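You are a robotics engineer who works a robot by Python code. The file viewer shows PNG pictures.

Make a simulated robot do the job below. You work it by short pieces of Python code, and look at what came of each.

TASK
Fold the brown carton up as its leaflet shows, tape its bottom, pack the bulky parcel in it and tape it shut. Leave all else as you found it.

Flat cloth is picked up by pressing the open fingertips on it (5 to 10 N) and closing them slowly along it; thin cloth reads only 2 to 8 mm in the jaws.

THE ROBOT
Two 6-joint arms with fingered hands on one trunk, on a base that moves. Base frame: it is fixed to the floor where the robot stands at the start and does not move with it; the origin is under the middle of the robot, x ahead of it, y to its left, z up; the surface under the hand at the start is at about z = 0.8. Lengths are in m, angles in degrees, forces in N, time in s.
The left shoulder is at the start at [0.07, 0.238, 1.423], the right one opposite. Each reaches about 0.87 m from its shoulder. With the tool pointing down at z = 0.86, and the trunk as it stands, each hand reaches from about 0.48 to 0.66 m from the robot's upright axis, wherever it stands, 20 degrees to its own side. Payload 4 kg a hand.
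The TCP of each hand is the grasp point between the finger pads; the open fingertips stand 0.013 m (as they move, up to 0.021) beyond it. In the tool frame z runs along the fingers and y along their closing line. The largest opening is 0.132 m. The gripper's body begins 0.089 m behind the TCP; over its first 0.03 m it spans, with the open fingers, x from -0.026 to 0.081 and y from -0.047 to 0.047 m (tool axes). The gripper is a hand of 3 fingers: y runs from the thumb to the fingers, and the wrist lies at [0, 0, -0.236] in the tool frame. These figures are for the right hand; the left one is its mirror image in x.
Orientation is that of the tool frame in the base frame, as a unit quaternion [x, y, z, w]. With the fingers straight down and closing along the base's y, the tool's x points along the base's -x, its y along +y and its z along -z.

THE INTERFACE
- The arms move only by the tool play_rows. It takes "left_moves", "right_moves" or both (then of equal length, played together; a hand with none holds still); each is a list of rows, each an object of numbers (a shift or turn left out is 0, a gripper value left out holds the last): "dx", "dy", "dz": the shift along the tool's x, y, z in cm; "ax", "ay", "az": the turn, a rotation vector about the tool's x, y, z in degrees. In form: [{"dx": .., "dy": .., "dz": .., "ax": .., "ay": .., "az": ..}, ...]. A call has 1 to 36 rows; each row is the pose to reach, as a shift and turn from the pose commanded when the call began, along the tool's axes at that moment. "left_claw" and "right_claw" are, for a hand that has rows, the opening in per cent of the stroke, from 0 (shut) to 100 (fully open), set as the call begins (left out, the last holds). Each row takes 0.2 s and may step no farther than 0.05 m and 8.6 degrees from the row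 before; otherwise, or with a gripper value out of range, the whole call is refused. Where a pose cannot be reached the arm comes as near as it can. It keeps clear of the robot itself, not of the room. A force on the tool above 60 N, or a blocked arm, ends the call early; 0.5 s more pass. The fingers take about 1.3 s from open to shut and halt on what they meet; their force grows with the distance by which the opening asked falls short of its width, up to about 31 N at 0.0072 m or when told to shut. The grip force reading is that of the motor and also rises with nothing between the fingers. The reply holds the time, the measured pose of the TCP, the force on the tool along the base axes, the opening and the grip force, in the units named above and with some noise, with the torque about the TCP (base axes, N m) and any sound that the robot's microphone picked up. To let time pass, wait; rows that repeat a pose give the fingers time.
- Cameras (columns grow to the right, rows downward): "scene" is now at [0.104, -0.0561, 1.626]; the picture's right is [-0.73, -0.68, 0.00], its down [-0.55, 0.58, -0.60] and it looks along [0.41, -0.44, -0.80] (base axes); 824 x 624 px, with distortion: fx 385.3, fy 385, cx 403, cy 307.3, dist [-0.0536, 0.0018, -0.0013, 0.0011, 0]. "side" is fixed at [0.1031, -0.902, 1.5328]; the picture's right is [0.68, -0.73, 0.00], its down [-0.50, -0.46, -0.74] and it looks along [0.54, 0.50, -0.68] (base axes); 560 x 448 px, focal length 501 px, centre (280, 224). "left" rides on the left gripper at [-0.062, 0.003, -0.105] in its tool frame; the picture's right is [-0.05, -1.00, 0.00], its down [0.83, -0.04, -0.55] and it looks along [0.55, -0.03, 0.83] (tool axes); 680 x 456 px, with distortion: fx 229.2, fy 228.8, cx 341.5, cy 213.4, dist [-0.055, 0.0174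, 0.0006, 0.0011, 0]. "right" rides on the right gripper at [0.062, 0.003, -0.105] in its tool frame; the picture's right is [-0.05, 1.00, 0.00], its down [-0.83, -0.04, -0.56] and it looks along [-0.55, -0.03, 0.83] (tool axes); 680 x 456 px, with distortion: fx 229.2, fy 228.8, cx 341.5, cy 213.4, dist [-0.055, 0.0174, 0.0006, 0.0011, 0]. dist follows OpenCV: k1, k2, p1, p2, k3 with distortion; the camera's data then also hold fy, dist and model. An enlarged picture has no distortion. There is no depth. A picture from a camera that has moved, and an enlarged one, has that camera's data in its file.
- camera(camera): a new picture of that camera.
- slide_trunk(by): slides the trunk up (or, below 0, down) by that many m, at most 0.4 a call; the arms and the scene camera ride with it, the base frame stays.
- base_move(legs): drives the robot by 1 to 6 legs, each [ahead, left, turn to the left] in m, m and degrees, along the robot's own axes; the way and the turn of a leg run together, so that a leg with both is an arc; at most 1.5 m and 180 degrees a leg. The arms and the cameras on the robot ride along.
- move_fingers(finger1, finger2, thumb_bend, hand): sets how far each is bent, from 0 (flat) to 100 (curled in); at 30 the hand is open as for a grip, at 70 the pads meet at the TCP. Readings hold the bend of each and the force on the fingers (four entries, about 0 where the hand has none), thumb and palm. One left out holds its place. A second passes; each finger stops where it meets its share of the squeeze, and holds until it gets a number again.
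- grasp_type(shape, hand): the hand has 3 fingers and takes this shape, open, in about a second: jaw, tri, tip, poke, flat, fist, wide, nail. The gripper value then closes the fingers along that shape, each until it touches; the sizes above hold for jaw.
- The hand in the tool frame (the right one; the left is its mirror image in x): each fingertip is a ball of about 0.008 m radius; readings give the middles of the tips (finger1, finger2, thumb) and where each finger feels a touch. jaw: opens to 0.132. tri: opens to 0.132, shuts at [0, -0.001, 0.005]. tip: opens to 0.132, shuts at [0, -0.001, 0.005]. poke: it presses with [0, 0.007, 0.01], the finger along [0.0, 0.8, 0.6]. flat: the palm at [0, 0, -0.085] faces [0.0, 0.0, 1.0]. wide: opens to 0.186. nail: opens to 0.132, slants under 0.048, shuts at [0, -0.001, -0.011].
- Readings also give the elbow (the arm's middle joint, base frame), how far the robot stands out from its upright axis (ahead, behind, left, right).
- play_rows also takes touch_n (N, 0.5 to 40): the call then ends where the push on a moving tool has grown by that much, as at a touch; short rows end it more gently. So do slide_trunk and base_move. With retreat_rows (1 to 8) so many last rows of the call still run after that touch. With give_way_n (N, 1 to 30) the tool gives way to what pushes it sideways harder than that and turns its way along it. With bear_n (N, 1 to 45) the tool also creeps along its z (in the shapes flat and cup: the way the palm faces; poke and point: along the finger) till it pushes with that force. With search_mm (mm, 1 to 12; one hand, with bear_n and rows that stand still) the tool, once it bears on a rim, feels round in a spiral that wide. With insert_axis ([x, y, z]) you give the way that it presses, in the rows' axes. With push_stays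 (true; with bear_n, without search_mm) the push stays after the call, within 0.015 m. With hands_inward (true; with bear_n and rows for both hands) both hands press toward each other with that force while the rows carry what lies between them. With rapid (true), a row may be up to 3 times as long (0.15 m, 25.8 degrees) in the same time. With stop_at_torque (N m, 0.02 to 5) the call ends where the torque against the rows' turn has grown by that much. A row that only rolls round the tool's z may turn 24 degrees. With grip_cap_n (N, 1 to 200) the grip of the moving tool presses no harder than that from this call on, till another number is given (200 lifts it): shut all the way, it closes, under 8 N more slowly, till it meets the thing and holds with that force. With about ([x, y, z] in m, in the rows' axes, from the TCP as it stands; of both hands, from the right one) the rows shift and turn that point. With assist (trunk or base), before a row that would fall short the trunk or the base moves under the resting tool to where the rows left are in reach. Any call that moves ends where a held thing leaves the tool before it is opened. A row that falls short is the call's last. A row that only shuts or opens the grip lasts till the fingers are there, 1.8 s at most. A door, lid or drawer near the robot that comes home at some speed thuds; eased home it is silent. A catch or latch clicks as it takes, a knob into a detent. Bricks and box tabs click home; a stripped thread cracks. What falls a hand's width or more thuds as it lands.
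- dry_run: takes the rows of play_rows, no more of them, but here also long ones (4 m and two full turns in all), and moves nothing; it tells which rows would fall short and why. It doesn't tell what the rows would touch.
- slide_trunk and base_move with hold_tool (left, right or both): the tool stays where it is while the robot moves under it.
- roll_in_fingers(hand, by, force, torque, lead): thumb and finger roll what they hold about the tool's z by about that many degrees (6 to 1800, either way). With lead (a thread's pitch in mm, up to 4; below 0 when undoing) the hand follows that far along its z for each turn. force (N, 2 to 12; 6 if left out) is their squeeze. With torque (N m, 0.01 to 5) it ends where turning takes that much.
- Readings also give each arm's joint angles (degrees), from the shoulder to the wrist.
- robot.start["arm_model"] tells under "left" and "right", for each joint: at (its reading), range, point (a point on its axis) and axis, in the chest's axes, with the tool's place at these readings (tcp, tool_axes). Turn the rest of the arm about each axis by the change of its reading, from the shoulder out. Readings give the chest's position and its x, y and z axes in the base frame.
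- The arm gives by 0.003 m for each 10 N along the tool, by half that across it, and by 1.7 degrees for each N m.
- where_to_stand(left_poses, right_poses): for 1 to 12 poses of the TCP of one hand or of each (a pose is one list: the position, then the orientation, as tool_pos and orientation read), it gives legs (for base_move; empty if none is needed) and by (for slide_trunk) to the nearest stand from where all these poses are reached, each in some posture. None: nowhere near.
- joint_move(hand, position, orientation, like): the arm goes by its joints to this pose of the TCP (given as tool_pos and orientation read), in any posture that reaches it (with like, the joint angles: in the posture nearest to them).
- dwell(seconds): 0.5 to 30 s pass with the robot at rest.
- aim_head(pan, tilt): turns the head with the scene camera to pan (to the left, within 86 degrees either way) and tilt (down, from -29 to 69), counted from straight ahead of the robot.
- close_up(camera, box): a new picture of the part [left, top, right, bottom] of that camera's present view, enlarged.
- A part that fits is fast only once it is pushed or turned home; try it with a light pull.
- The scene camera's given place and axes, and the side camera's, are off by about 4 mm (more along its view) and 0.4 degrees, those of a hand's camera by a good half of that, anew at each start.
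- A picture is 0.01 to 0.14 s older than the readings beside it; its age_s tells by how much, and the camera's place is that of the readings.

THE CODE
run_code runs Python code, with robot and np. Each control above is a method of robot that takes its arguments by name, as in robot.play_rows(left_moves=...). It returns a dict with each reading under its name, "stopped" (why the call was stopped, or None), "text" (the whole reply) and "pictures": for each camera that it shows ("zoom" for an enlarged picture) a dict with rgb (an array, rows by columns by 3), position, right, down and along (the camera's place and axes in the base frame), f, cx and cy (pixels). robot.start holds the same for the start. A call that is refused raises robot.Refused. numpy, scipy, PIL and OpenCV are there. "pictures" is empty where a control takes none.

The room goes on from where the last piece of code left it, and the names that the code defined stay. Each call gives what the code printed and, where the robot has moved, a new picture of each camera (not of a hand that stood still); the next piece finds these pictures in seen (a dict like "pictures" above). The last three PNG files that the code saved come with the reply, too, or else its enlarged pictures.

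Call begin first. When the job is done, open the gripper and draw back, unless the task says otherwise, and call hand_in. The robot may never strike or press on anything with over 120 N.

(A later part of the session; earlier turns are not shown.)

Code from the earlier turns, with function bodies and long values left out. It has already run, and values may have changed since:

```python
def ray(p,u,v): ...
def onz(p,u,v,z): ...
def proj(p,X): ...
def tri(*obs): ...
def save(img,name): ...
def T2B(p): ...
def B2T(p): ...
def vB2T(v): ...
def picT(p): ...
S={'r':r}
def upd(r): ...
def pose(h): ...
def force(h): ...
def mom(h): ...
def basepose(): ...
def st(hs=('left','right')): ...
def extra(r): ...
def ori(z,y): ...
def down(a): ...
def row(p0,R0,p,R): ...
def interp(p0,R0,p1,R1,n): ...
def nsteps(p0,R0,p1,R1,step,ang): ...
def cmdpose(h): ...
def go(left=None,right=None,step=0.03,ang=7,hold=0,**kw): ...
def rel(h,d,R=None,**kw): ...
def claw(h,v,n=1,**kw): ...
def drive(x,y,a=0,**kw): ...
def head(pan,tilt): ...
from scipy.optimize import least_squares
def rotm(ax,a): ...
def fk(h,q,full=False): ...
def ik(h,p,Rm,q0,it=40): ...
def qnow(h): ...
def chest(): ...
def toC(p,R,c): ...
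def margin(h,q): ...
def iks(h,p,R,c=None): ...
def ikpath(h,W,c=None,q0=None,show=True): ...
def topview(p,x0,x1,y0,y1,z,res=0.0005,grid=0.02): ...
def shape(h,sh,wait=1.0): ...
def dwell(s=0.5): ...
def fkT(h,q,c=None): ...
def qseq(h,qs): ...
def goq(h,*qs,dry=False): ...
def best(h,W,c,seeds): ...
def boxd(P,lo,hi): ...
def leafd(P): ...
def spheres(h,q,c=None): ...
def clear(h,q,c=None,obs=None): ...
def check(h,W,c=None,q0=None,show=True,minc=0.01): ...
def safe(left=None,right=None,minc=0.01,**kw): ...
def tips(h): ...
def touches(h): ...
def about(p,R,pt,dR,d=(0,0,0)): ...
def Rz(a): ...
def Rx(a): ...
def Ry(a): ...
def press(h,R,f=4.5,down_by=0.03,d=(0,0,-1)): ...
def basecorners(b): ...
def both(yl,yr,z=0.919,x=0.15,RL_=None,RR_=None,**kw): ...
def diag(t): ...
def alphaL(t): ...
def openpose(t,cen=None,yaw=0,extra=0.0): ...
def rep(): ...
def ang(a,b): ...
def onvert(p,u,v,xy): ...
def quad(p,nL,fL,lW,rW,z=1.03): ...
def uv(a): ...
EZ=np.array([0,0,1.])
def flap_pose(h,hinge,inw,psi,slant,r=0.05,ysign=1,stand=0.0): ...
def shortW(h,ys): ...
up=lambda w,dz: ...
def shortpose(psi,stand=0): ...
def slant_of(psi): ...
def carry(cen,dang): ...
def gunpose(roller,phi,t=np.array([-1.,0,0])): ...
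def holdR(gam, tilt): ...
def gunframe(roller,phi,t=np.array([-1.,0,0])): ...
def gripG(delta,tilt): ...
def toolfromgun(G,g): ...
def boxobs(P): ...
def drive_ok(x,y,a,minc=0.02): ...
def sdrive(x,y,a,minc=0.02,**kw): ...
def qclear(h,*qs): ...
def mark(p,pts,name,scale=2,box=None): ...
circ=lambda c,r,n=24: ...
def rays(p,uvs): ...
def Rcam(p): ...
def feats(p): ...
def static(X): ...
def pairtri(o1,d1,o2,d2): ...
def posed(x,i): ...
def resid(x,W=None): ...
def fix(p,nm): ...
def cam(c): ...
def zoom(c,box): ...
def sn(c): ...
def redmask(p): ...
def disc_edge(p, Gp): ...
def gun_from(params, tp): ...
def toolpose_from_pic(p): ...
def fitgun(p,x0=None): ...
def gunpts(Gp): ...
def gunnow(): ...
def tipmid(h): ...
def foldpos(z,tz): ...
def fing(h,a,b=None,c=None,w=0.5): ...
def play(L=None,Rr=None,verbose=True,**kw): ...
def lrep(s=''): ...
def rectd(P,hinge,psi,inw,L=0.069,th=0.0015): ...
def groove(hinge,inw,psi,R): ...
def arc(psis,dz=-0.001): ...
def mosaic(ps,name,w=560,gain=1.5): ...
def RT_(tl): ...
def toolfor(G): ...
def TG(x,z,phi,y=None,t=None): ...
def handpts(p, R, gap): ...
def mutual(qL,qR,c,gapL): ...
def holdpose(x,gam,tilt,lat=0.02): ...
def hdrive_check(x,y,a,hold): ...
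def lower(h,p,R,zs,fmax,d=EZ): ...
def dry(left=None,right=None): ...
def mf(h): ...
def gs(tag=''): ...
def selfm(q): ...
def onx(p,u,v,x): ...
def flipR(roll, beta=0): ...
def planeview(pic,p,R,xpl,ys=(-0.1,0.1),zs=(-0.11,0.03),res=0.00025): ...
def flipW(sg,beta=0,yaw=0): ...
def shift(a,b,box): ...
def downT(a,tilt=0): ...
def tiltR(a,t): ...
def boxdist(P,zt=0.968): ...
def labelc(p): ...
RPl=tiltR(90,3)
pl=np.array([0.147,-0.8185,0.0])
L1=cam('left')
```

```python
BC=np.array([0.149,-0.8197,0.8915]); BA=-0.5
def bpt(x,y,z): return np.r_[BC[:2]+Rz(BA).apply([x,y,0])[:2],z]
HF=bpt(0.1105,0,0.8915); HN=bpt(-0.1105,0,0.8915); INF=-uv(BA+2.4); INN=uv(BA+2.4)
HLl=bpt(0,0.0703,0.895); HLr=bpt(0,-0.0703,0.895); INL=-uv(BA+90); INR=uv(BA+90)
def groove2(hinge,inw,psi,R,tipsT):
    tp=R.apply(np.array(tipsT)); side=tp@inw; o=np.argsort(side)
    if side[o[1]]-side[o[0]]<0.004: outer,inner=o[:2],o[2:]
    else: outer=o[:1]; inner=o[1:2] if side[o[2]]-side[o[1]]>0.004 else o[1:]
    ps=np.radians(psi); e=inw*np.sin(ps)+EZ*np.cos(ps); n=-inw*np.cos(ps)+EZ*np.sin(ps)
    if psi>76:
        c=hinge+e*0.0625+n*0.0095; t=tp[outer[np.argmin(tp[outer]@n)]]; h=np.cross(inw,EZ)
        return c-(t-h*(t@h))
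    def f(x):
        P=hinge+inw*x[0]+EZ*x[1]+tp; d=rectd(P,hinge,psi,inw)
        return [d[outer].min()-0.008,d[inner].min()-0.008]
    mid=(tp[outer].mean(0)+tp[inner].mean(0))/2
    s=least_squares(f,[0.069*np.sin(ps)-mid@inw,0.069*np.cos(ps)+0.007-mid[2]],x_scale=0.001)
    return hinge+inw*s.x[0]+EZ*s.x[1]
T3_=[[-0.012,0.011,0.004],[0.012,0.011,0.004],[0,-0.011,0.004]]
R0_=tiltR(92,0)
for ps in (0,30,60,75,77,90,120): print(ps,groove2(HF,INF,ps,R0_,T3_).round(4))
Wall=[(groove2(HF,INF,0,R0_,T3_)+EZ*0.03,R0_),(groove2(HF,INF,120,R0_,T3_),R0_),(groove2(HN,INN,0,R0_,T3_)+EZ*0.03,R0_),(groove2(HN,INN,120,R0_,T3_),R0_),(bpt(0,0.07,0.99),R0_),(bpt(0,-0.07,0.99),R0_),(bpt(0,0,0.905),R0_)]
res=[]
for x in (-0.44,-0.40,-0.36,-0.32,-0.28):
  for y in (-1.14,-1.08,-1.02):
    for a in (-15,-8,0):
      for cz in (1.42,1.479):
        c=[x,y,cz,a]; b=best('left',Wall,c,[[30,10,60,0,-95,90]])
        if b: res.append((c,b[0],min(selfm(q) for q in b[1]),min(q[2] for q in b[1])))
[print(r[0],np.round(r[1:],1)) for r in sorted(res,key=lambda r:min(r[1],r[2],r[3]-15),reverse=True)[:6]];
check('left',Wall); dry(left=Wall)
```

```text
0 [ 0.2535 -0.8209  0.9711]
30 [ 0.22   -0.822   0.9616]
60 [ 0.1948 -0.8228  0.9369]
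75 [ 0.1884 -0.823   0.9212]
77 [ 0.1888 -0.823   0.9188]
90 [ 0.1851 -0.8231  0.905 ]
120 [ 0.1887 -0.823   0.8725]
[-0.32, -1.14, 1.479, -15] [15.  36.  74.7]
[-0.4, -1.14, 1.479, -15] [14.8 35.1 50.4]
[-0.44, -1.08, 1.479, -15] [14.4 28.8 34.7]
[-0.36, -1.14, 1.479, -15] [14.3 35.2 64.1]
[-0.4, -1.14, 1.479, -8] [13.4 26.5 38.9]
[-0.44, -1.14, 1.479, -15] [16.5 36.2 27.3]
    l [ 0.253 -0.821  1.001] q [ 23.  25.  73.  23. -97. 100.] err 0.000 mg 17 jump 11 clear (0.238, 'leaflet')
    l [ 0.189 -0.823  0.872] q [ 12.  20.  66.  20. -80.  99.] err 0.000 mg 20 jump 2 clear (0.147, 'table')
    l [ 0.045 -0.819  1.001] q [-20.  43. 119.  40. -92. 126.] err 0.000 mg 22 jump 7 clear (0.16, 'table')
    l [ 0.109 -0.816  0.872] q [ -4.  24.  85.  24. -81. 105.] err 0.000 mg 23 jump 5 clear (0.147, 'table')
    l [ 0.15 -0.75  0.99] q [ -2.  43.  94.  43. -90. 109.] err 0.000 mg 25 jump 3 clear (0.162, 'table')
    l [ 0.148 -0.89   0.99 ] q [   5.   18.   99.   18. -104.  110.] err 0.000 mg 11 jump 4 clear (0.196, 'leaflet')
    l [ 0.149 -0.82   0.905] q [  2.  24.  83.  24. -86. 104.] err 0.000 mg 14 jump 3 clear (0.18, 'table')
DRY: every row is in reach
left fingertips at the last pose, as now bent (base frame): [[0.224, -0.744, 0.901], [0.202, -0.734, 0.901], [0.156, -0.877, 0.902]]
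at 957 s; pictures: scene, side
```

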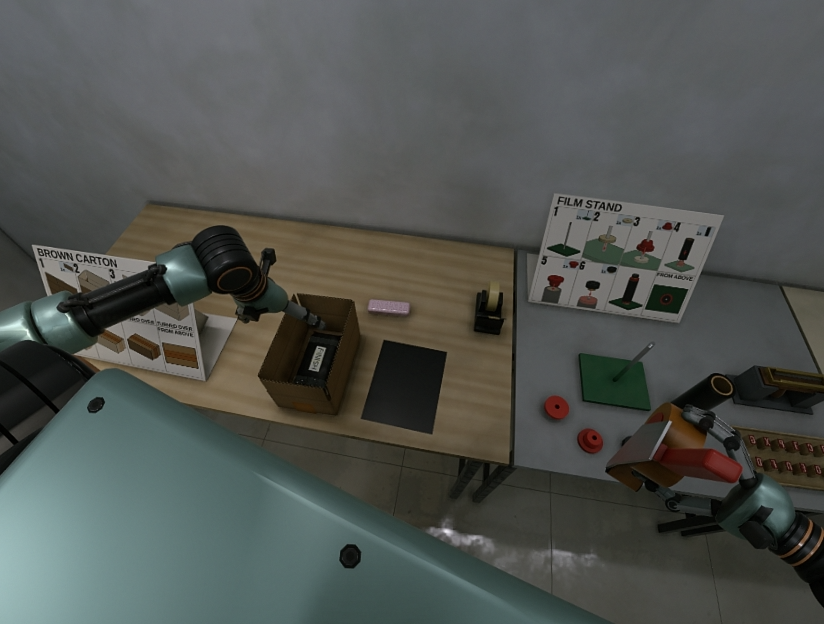

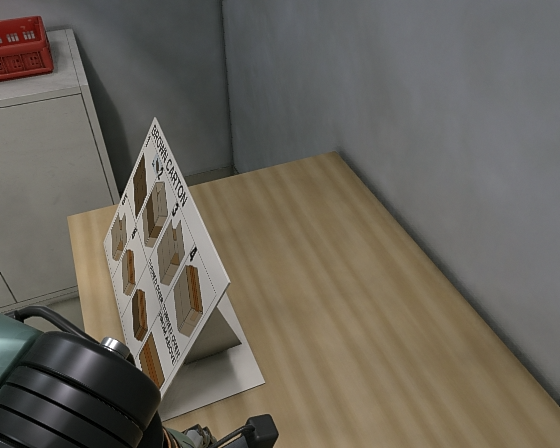

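```python
p0=groove2(HF,INF,0,R0_,T3_)
safe(left=[(p0+EZ*0.05,R0_),(p0+EZ*0.018,R0_)],left_claw=5,step=0.02,hold=4)
T3_=S['r']['left_fingertips']; print(T3_)
L1=cam('left'); save(topview(L1,0.22,0.30,-0.91,-0.73,0.9605,res=0.0002,grid=0.01),'a.png')
```

```text
l [ 0.253 -0.821  1.021] q [  24.   26.   75.   24. -100.  101.] err 0.000 mg 14 jump 10 clear (0.242, 'leaflet')
    l [ 0.253 -0.821  0.989] q [ 23.  24.  71.  22. -95.  99.] err 0.000 mg 17 jump 3 clear (0.24, 'leaflet')
 L p[ 0.2504 -0.8211  0.9894] z[-0.  0. -1.] y[-0.03  1.    0.  ] F[-0.7  0.   0.3] M[-0.03  0.03  0.01] gap 0.006 g 0.1 ff [0.0, 0.1, 0.0, 0.1, 0.0, 0.0] q[22.1, 24.5, 0.0, 72.5, 22.7, -96.0, 99.6]
  t 960.6 base [ -0.362  -1.096 -14.9  ] chest z 1.4791 stopped: None ['left_mean force: [-0.14, -0.18, -0.21]', 'right_mean force: [0.07, -0.12, -4.22]', 'right_touch: [[0.0095, 0.0522, 0.005], [-0.0109, 0.0528, 0.0057], [-0.0008, -0.0522, 0.0043]]', "left joints allow a turn about the tool's z of: [270.0, -70.0]"]
[[-0.0119, 0.0111, 0.0049], [0.0118, 0.0108, 0.0041], [0.0002, -0.011, 0.0046]]
at 961 s; pictures: scene, left, side, a.png
```

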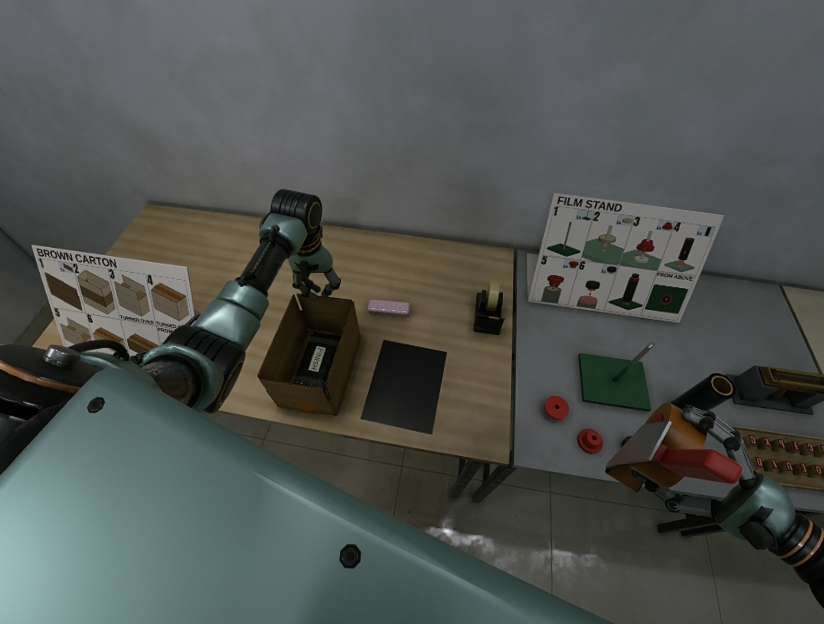

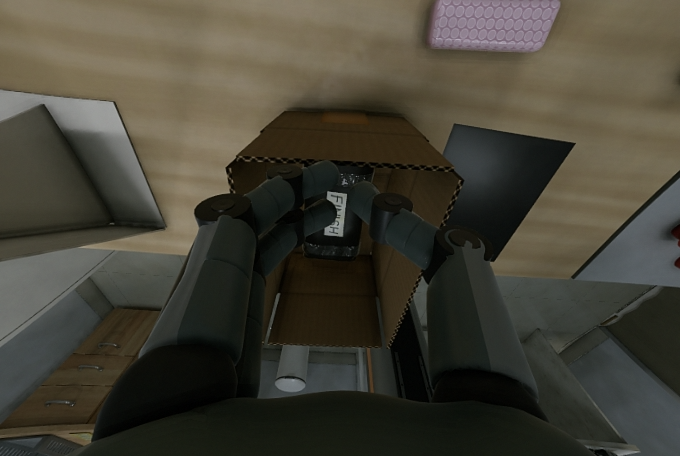

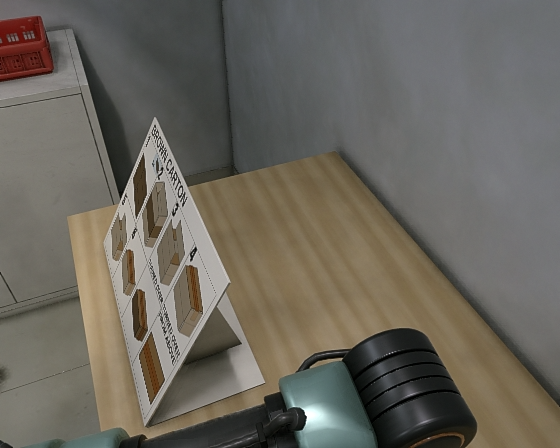

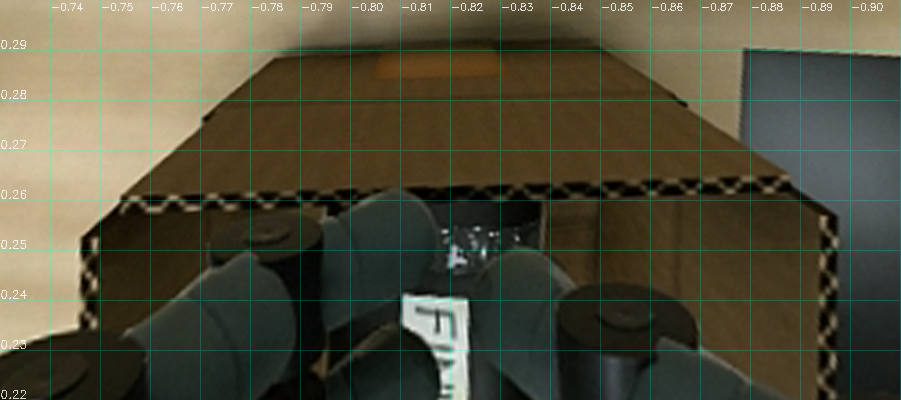

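```python
def arc2(hinge,inw,R,tipsT,psis,dz=-0.001,fmax=11):
    for ps in psis:
        p=groove2(hinge,inw,ps,R,tipsT)+EZ*dz
        for k in range(4):
            r=go(left=(p,R),step=0.003,hold=2,verbose=False)
            if not(r['stopped'] and 'held thing' in r['stopped']): break
        print(ps,pose('left')[0].round(4),mf('left').round(1),S['r']['left_finger forces'])
        if r['stopped'] or np.linalg.norm(mf('left'))>fmax: return False
    return True
HF=HF+[0.001,0,0]
go(left=(groove2(HF,INF,-1,R0_,T3_)+EZ*0.004,R0_),step=0.004,hold=2,verbose=False)
arc2(HF,INF,R0_,T3_,[-1,5,12,20,30,42,55,68,80,92])
Z=zoom('scene',[230,260,390,430]); save(np.clip(Z['rgb']*1.7,0,255).astype('u1'),'a.png')
```

```text
-1 [ 0.2574 -0.8211  0.974 ] [ 0.1 -0.6  4.6] [0.0, 0.0, 0.0, 0.0, 5.6, 0.0]
5 [ 0.251  -0.8205  0.9736] [0.9 0.2 6.4] [0.0, 0.0, 0.0, 0.0, 6.4, 0.0]
12 [ 0.2423 -0.8224  0.9728] [0.8 0.6 6.6] [0.1, 0.0, 0.1, 0.0, 7.5, 0.0]
20 [ 0.2332 -0.8216  0.9705] [1.4 0.8 6.2] [0.0, 0.1, 0.0, 0.1, 6.7, 0.0]
30 [ 0.2226 -0.822   0.966 ] [-0.8  1.3  9.1] [0.0, 0.1, 0.0, 0.0, 9.2, 0.1]
42 [ 0.2094 -0.8228  0.9571] [-3.7  1.   8.5] [0.0, 0.0, 0.1, 0.0, 8.8, 0.0]
55 [ 0.2007 -0.8237  0.9437] [-0.9  1.3  3.9] [0.0, 0.0, 0.1, 0.0, 3.5, 0.0]
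68 [ 0.1923 -0.8236  0.9303] [-0.4 -0.   2.8] [0.0, 0.0, 0.1, 0.1, 3.0, 0.1]
80 [ 0.1885 -0.8243  0.9166] [-0.3 -0.6  3. ] [0.0, 0.0, 0.1, 0.0, 2.8, 0.0]
92 [ 0.1863 -0.8245  0.9034] [ 1.1 -0.1  2.9] [0.5, 0.0, 0.1, 0.0, 1.4, 0.0]
at 976 s; pictures: scene, left, side, a.png
```

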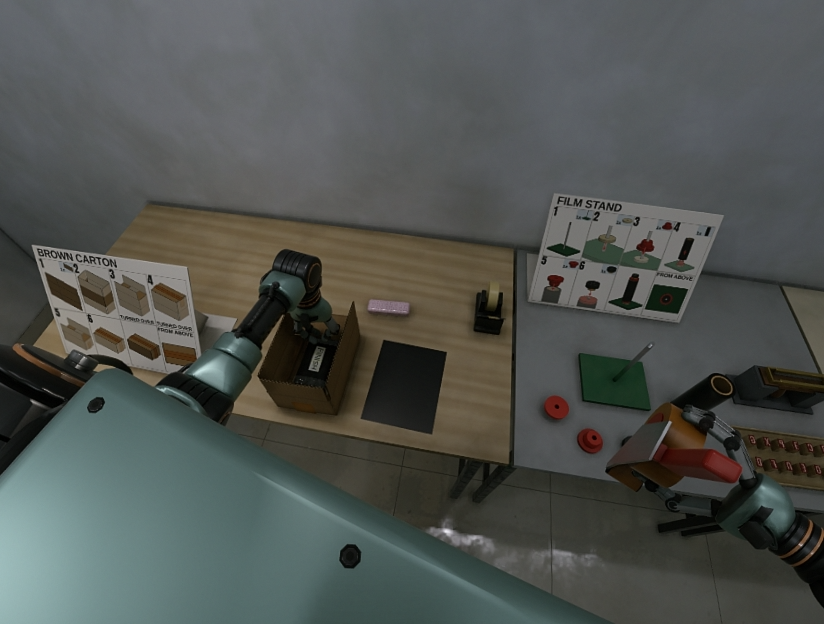

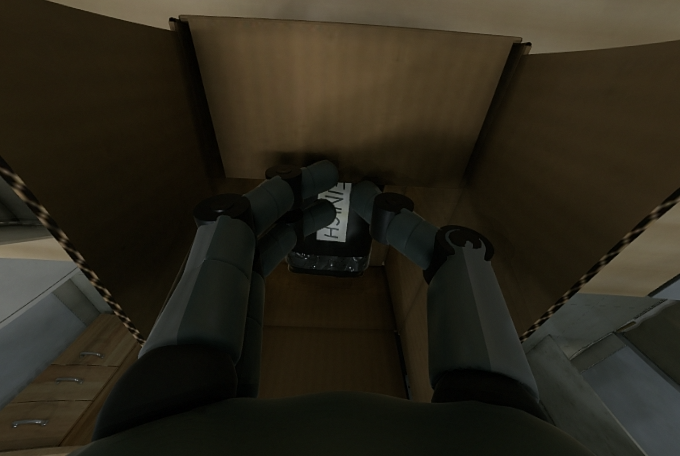

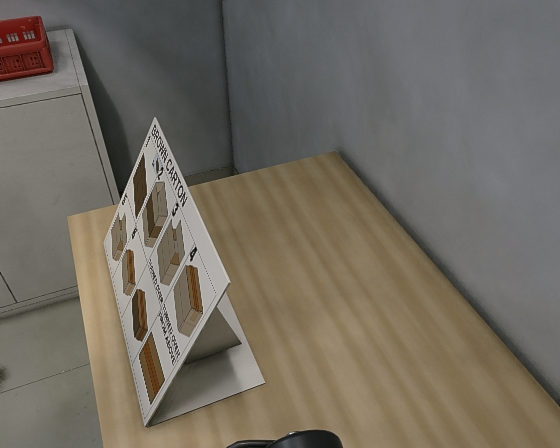

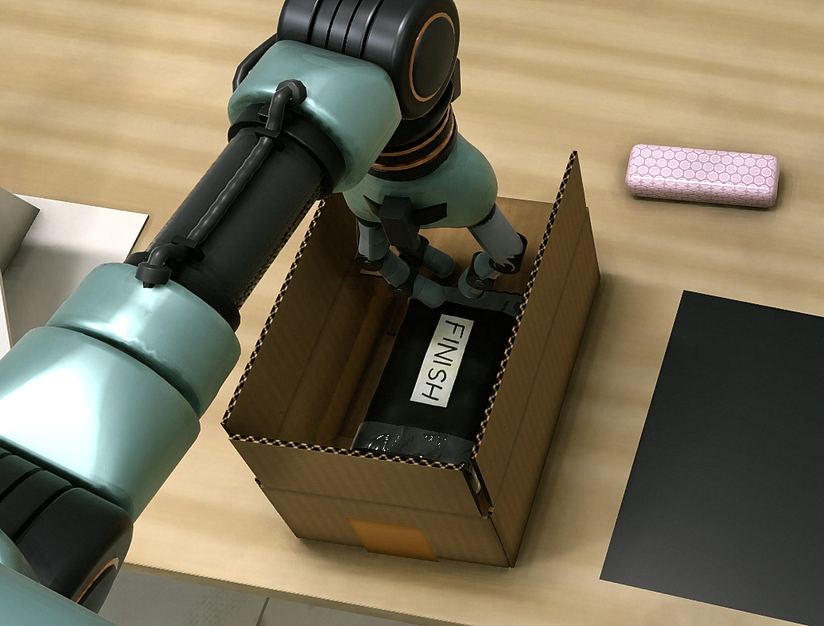

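```python
def over(hinge,inw,R,tipsT,psis,r_=0.056,fmax=5.5):
    tp=R.apply(np.array(tipsT)); h=np.cross(inw,EZ)
    for psi in psis:
        ps=np.radians(psi); e=inw*np.sin(ps)+EZ*np.cos(ps); n=-inw*np.cos(ps)+EZ*np.sin(ps)
        t=tp[np.argmin(tp@inw)]; p=hinge+e*r_+n*0.0095-(t-h*(t@h))
        for k in range(4):
            r=go(left=(p,R),step=0.003,hold=2,verbose=False)
            if not(r['stopped'] and 'held thing' in r['stopped']): break
        print(psi,pose('left')[0].round(4),mf('left').round(1),S['r']['left_finger forces'])
        if r['stopped'] or np.linalg.norm(mf('left'))>fmax: break
def liftto(p,R,h='left',step=0.006):
    for k in range(5):
        r=go(**{h:(np.array(p,float),R)},step=step,hold=1,verbose=False)
        if not r['stopped']: break
over(HF,INF,R0_,T3_,[94,103,111,117,121,125])
p,_=pose('left'); liftto(p+[-0.004,0,0.06],R0_); liftto([0.17,-0.82,1.02],R0_,step=0.02)
Z=zoom('scene',[230,260,390,430]); save(np.clip(Z['rgb']*1.7,0,255).astype('u1'),'a.png')
```

```text
94 [ 0.191  -0.8243  0.9033] [-1.  -0.4  2.3] [1.3, 0.1, 0.0, 0.1, 0.9, 0.0]
103 [ 0.1912 -0.8238  0.8952] [0.1 0.3 2.8] [2.8, 0.0, 0.0, 0.1, 0.1, 0.1]
111 [ 0.1937 -0.8242  0.886 ] [ 0.3 -0.   3.2] [2.8, 0.0, 0.1, 0.1, 0.0, 0.1]
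117 [ 0.1944 -0.8242  0.881 ] [-0.2  0.1  3. ] [2.3, 0.0, 0.0, 0.0, 0.0, 0.0]
121 [ 0.1948 -0.8236  0.8785] [-2.7  0.4  5.8] [7.4, 0.0, 0.0, 0.1, 0.2, 0.0]
at 986 s; pictures: scene, left, side, a.png
```

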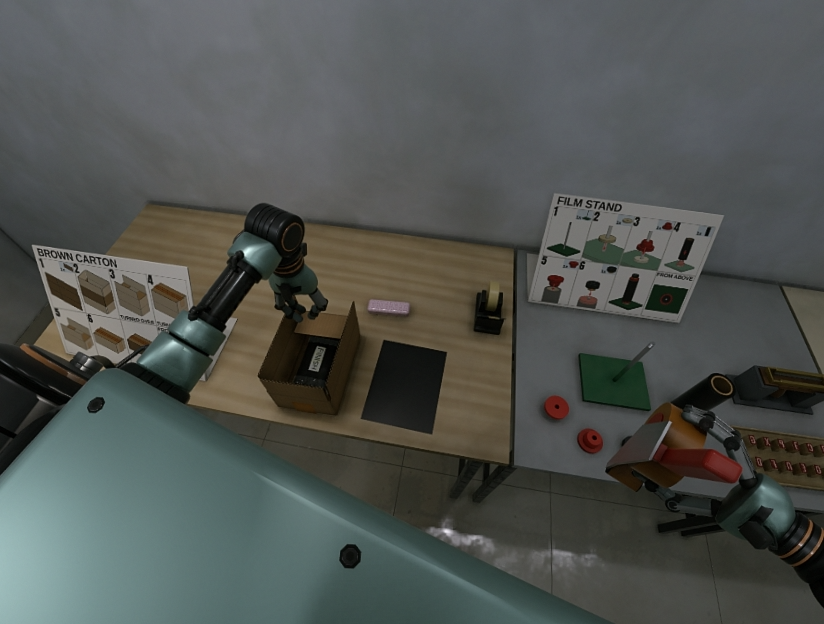

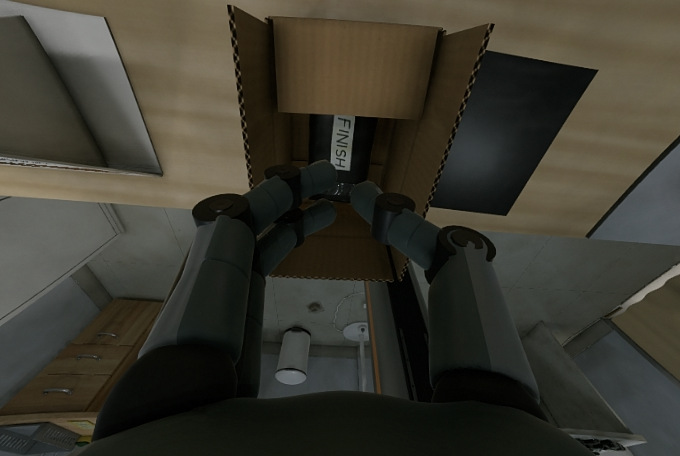

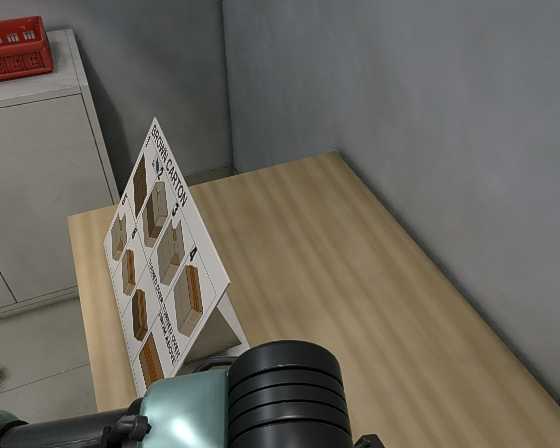

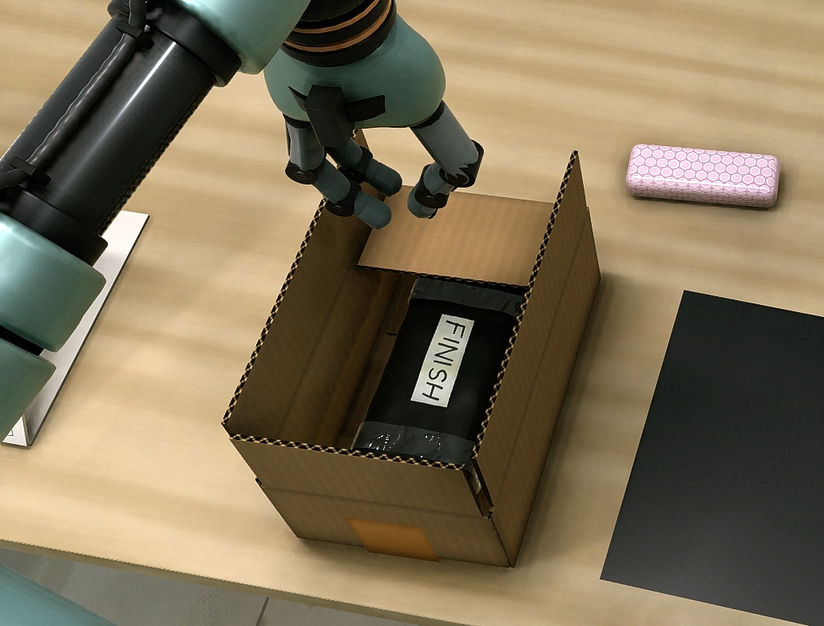

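```python
p0=groove2(HN,INN,0,R0_,T3_)
safe(left=[(p0+EZ*0.045,R0_),(p0+EZ*0.012,R0_)],step=0.02,hold=3)
L1=cam('left'); save(topview(L1,0.0,0.08,-0.91,-0.73,0.9605,res=0.0002,grid=0.01),'a.png'); print(tips('left').round(4))
Z=zoom('scene',[230,310,350,430]); mark(Z,[HN+EZ*0.069+np.cross(INN,EZ)*s for s in (-0.066,-0.04,0,0.04,0.066)],'b.png',scale=1)
```

```text
l [ 0.045 -0.819  1.017] q [-20.  47. 121.  43. -92. 129.] err 0.000 mg 13 jump 4 clear (0.25, 'leaflet')
    l [ 0.045 -0.819  0.984] q [-20.  40. 116.  37. -91. 124.] err 0.000 mg 23 jump 4 clear (0.259, 'table')
 L p[ 0.0447 -0.8208  0.9837] z[ 0.   -0.01 -1.  ] y[-0.03  1.   -0.01] F[ 0.1 -0.7  0.9] M[ 0.02 -0.    0.02] gap 0.0069 g 0.1 ff [0.0, 0.0, 0.0, 0.0, 0.1, 0.0] q[-20.2, 40.4, 0.0, 116.8, 37.8, -90.4, 123.8]
  t 988.3 base [ -0.362  -1.096 -14.9  ] chest z 1.4797 stopped: None ['left_mean force: [0.2, -0.16, 0.0]', 'right_mean force: [-0.05, 0.43, -3.97]', 'right_touch: [[0.0104, 0.0519, 0.0044], [-0.0107, 0.0529, 0.0044], [-0.0011, -0.0522, 0.0042]]', "left joints allow a turn about the tool's z of: [290.0, -40.0]"]
[[ 0.0565 -0.8095  0.9785]
 [ 0.0326 -0.8104  0.9795]
 [ 0.0451 -0.8331  0.9802]]
at 988 s; pictures: scene, left, side, a.png, b.png
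```

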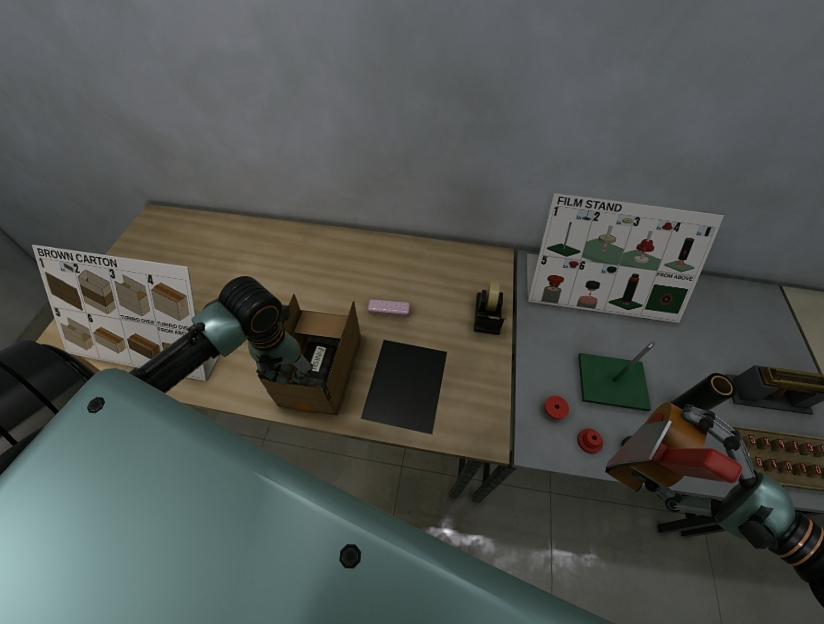

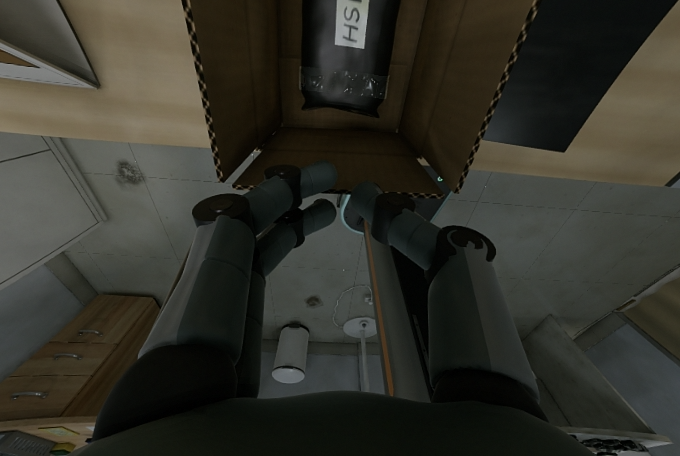

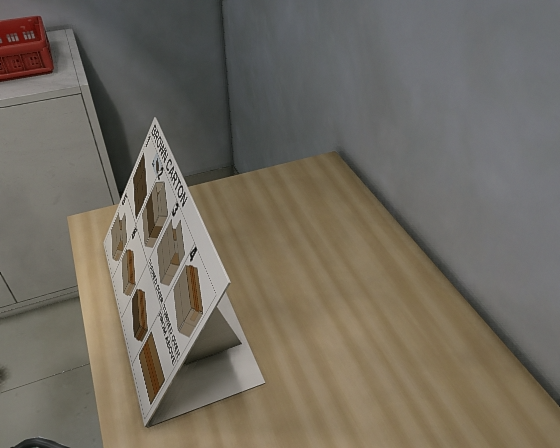

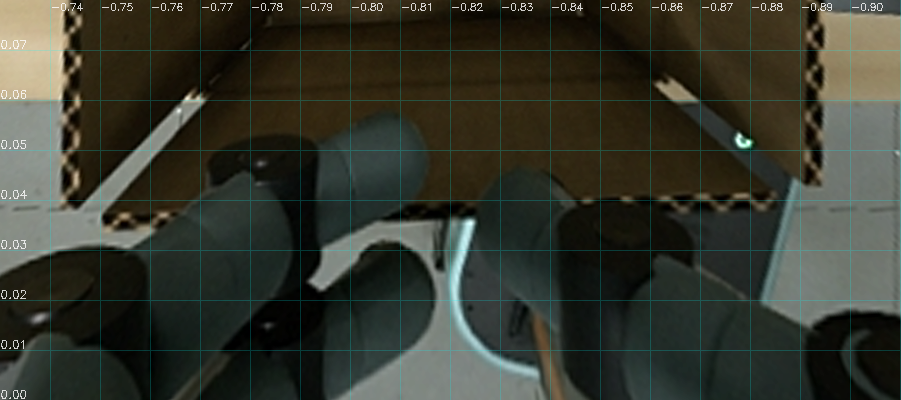

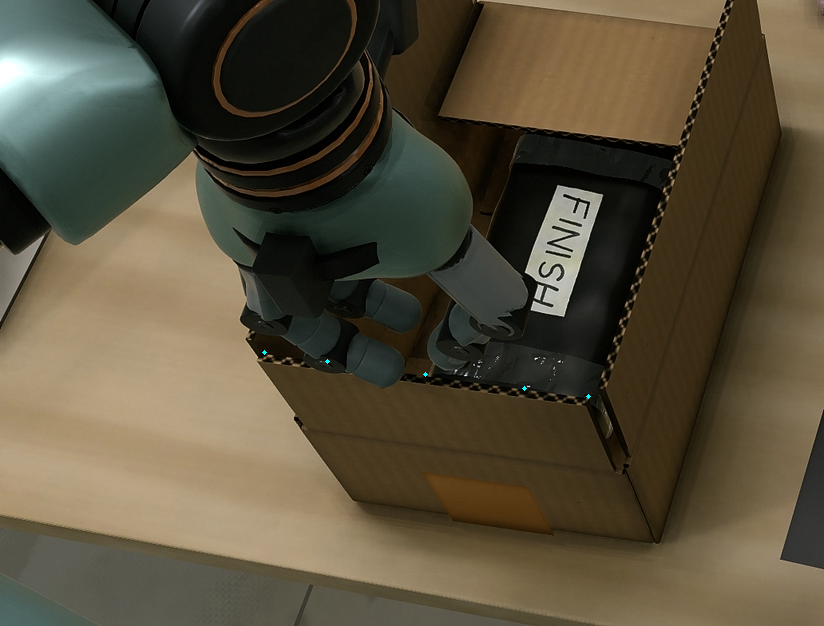

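```python
HN=HN-[0.001,0,0]
ok=arc2(HN,INN,R0_,T3_,[-1,5,12,20,30,42,55,68,80],dz=0.0003)
if ok:
    over(HN,INN,R0_,T3_,[92,103,111,116,119])
    p,_=pose('left'); liftto(p+[0.004,0,0.06],R0_); liftto([0.15,-0.82,1.02],R0_,step=0.02)
L1=cam('left'); save(topview(L1,0.02,0.28,-0.92,-0.72,0.9645,res=0.0003,grid=0.01),'b.png')
Z=zoom('scene',[230,260,390,430]); save(np.clip(Z['rgb']*1.7,0,255).astype('u1'),'a.png')
```

```text
-1 [ 0.0425 -0.8186  0.9749] [0.2 0.  4.4] [0.0, 0.9, 0.0, 0.0, 4.5, 0.1]
5 [ 0.0492 -0.8186  0.9734] [-0.6 -1.   5.4] [0.0, 0.8, 0.0, 0.0, 3.1, 0.0]
12 [ 0.0574 -0.8167  0.9731] [-1.   0.3  5.1] [0.1, 3.6, 0.1, 0.1, 1.1, 0.1]
20 [ 0.0669 -0.8169  0.9703] [-1.1  0.3  6. ] [0.0, 5.3, 0.0, 0.0, 0.6, 0.1]
30 [ 0.0765 -0.8175  0.965 ] [0.  0.2 7.4] [0.1, 7.7, 0.0, 0.1, 0.0, 0.0]
42 [ 0.0897 -0.8172  0.9561] [ 1.4 -0.5  6.7] [0.1, 6.9, 0.0, 0.1, 0.0, 0.0]
55 [ 0.0997 -0.8175  0.944 ] [ 0.5 -2.   3.9] [0.0, 3.3, 0.1, 0.1, 2.4, 0.1]
68 [ 0.1068 -0.817   0.9318] [ 1.1 -0.6  3.3] [0.1, 1.5, 0.0, 0.0, 1.9, 0.0]
80 [ 0.1109 -0.8166  0.918 ] [2.1 0.3 3.4] [0.0, 1.8, 0.0, 0.0, 3.0, 0.0]
92 [ 0.1053 -0.8165  0.9048] [2.6 0.2 2.8] [0.0, 2.3, 0.0, 0.1, 2.0, 0.1]
103 [ 0.1056 -0.8158  0.894 ] [ 1.2 -1.1  2.5] [0.1, 2.5, 0.1, 0.0, 0.0, 0.0]
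111 [ 0.1041 -0.8166  0.8854] [ 0.3 -0.8  3.2] [0.0, 2.7, 0.0, 0.0, 0.0, 0.1]
116 [ 0.1027 -0.8165  0.8808] [ 0.1 -0.9  2.6] [0.0, 2.3, 0.0, 0.1, 0.1, 0.1]
119 [ 0.1022 -0.8156  0.8776] [0.2 0.2 3.1] [0.0, 2.5, 0.0, 0.1, 0.1, 0.1]
at 1013 s; pictures: scene, left, side, b.png, a.png
```

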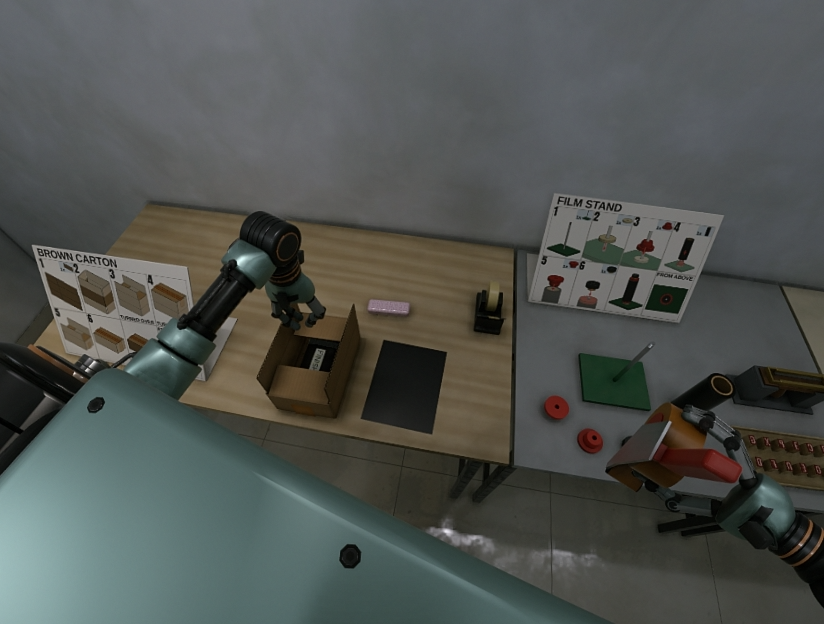

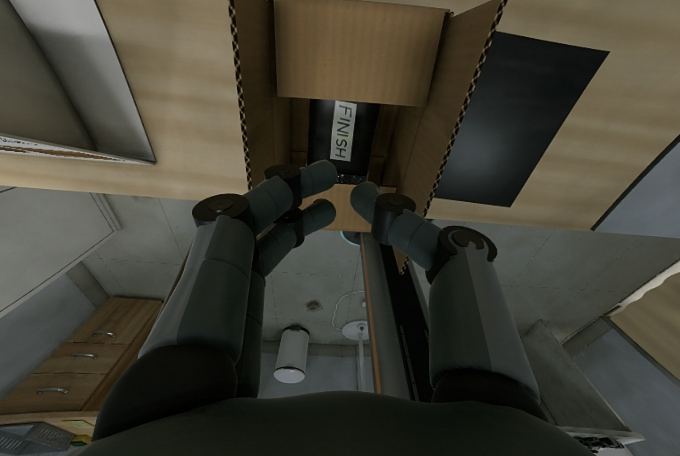

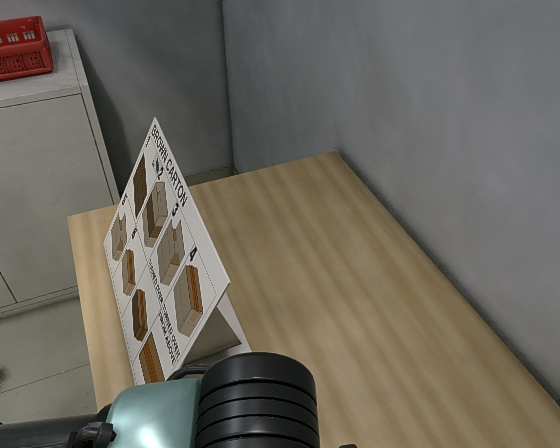

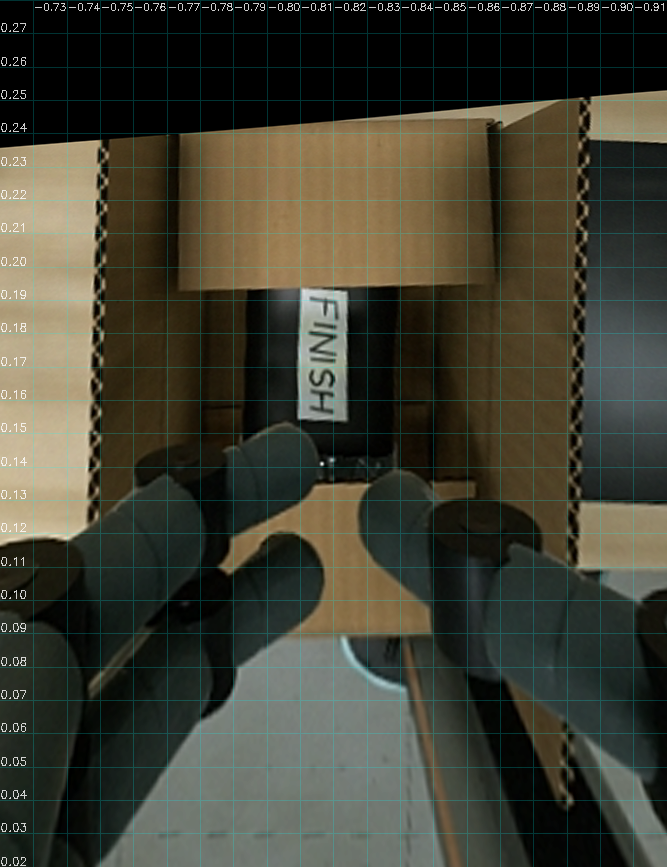

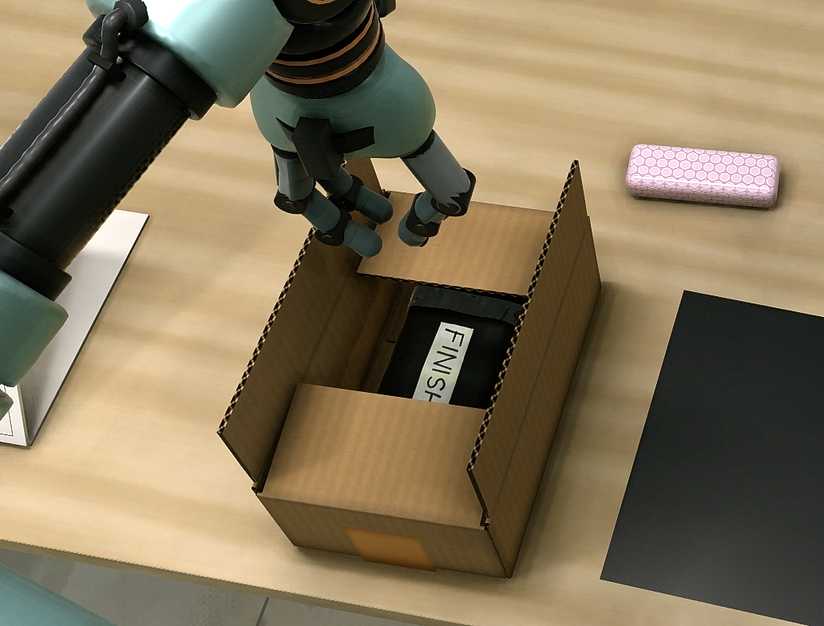

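```python
for n,(u,v) in dict(nl=(252,489),nr=(487,524),fr=(589,215)).items(): print(n,onz(Z,u,v,0.895).round(4))
for n,(u,v) in dict(Ln=(219,432),Rn=(470,468),Rf=(576,161)).items(): print(n,onz(Z,u,v,0.9645).round(4))
BC=np.array([0.143,-0.8206,0.8915]); BA=-1.4
HLl=bpt(0,0.0703,0.8955); HLr=bpt(0,-0.0703,0.8955); INL=-uv(BA+90); INR=uv(BA+90)
R1_=down(BA)
p0=groove2(HLr,INR,-1.5,R1_,T3_)
W=[(np.array([0.15,-0.83,1.02]),down(45)),(p0+EZ*0.035,R1_),(p0+EZ*0.012,R1_)]
r=dry(left=W+[(groove2(HLr,INR,90,R1_,T3_),R1_),(groove2(HLl,INL,0,R1_,T3_),R1_)]); assert 'every row' in r['text']
safe(left=W,step=0.02,hold=3)
L1=cam('left'); save(topview(L1,0.06,0.22,-0.93,-0.85,0.9645,res=0.0002,grid=0.01),'b.png'); print(tips('left').round(4))
```

```text
nl [ 0.0285 -0.7464  0.895 ]
nr [ 0.0319 -0.8903  0.895 ]
fr [ 0.2534 -0.8968  0.895 ]
Ln [ 0.0334 -0.7467  0.9645]
Rn [ 0.0372 -0.8904  0.9645]
Rf [ 0.2483 -0.8965  0.9645]
DRY: every row is in reach
left fingertips at the last pose, as now bent (base frame): [[0.213, -0.765, 0.969], [0.224, -0.743, 0.969], [0.197, -0.744, 0.97]]
    l [ 0.15 -0.83  1.02] q [   3.   31.  102.   32. -103.   66.] err 0.000 mg 12 jump 5 clear (0.25, 'leaflet')
    l [ 0.141 -0.887  1.011] q [   4.   19.  104.   20. -107.   18.] err 0.000 mg 8 jump 5 clear (0.265, 'leaflet')
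    l [ 0.141 -0.887  0.988] q [   4.   18.  100.   18. -104.   17.] err 0.000 mg 9 jump 2 clear (0.263, 'table')
 L p[ 0.1425 -0.8881  0.9871] z[-0. -0. -1.] y[ 1.   -0.02 -0.  ] F[-0.1 -0.2  0.5] M[-0.03 -0.   -0.01] gap 0.0078 g 0.0 ff [0.0, 0.0, 0.0, 0.0, 0.1, 0.0] q[3.7, 18.2, 0.0, 100.5, 18.8, -103.5, 17.0]
  t 1016.5 base [ -0.362  -1.096 -14.9  ] chest z 1.4794 stopped: None ['left_mean force: [0.06, -0.07, -0.04]', 'right_mean force: [0.19, -0.12, -3.99]', 'right_touch: [[0.0097, 0.0518, 0.0046], [-0.0109, 0.0529, 0.0047], [-0.0013, -0.0518, 0.0036]]', "left joints allow a turn about the tool's z of: [180.0, -150.0]"]
[[ 0.1531 -0.9004  0.9819]
 [ 0.1542 -0.8762  0.9825]
 [ 0.129  -0.8882  0.9827]]
at 1017 s; pictures: scene, left, side, b.png
```

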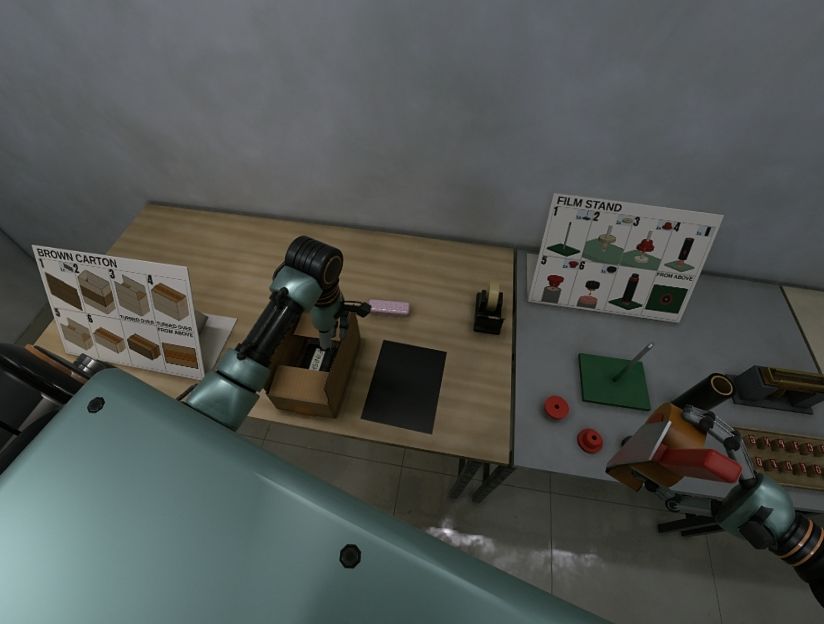

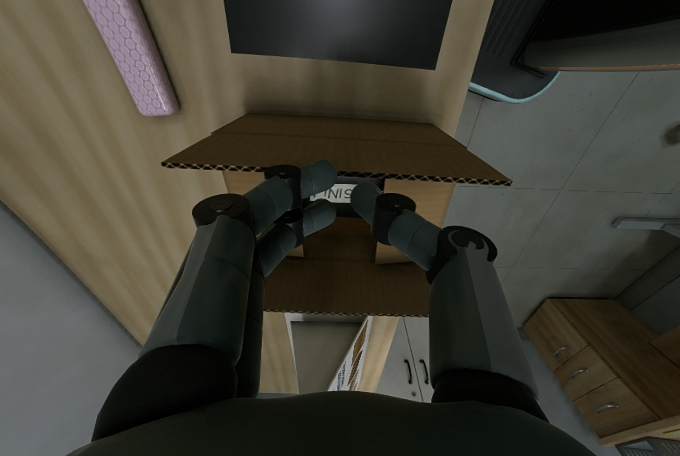

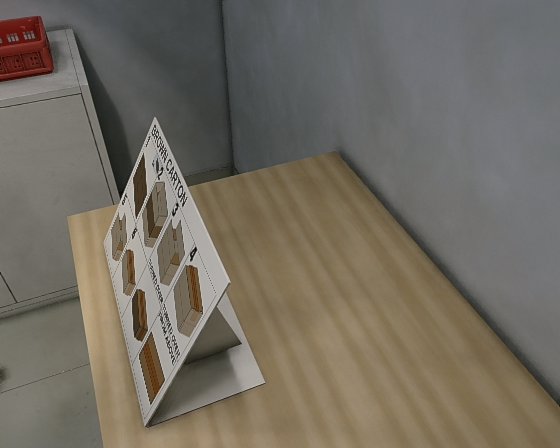

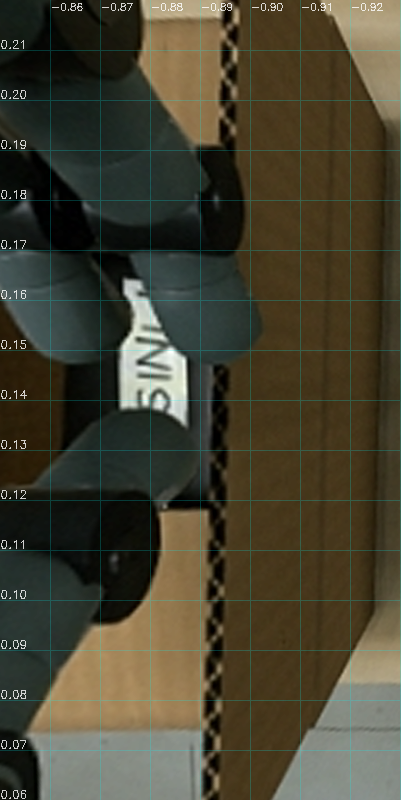

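```python
HLr=HLr+[0,-0.001,0]
ok=arc2(HLr,INR,R1_,T3_,[-1.5,5,12,20,30,42,55,68,78],dz=0.0006,fmax=12)
if ok:
    over(HLr,INR,R1_,T3_,[85,89,92],r_=0.058,fmax=7)
    p,_=pose('left'); liftto(p+[0,0,0.045],R1_); liftto([0.145,-0.80,1.01],R1_,step=0.02)
Z=zoom('scene',[230,270,390,430]); save(np.clip(Z['rgb']*1.7,0,255).astype('u1'),'a.png')
L1=cam('left'); save(topview(L1,0.02,0.28,-0.80,-0.70,0.9645,res=0.0003,grid=0.01),'b.png')
```

```text
-1.5 [ 0.1407 -0.8872  0.9787] [0.4 0.7 3.1] [0.5, 0.0, 0.1, 0.0, 3.4, 0.0]
5 [ 0.1411 -0.8821  0.9778] [ 0.6 -1.   2.8] [3.7, 0.0, 0.0, 0.1, 0.0, 0.1]
12 [ 0.1423 -0.874   0.9781] [-0.2 -2.2  5.1] [5.2, 0.0, 0.0, 0.0, 0.1, 0.1]
20 [ 0.1418 -0.8622  0.9721] [-0.4 -0.1  0.2] [0.1, 0.0, 0.0, 0.1, 0.0, 0.1]
30 [ 0.1427 -0.8531  0.9671] [0.1 0.3 0.1] [0.0, 0.1, 0.1, 0.0, 0.1, 0.1]
42 [ 0.142  -0.8408  0.958 ] [-0.  -0.1 -0.2] [0.0, 0.0, 0.0, 0.0, 0.1, 0.0]
55 [ 0.1434 -0.8312  0.947 ] [0.1 0.5 0.1] [0.1, 0.1, 0.0, 0.0, 0.0, 0.0]
68 [ 0.1423 -0.8233  0.9335] [-0.1  0.  -0.3] [0.1, 0.1, 0.1, 0.0, 0.1, 0.1]
78 [ 0.1434 -0.8219  0.9244] [ 0.1 -0.1 -0. ] [0.0, 0.0, 0.0, 0.1, 0.1, 0.1]
85 [ 0.1417 -0.8215  0.9157] [0.2 0.1 0. ] [0.0, 0.0, 0.1, 0.1, 0.1, 0.0]
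89 [ 0.1441 -0.8212  0.909 ] [-0.1  0.3 -0.5] [0.0, 0.1, 0.0, 0.0, 0.0, 0.1]
92 [ 0.1427 -0.8233  0.9093] [-0.  -0.  -0.2] [0.0, 0.0, 0.0, 0.0, 0.0, 0.1]
at 1035 s; pictures: scene, left, side, a.png, b.png
```

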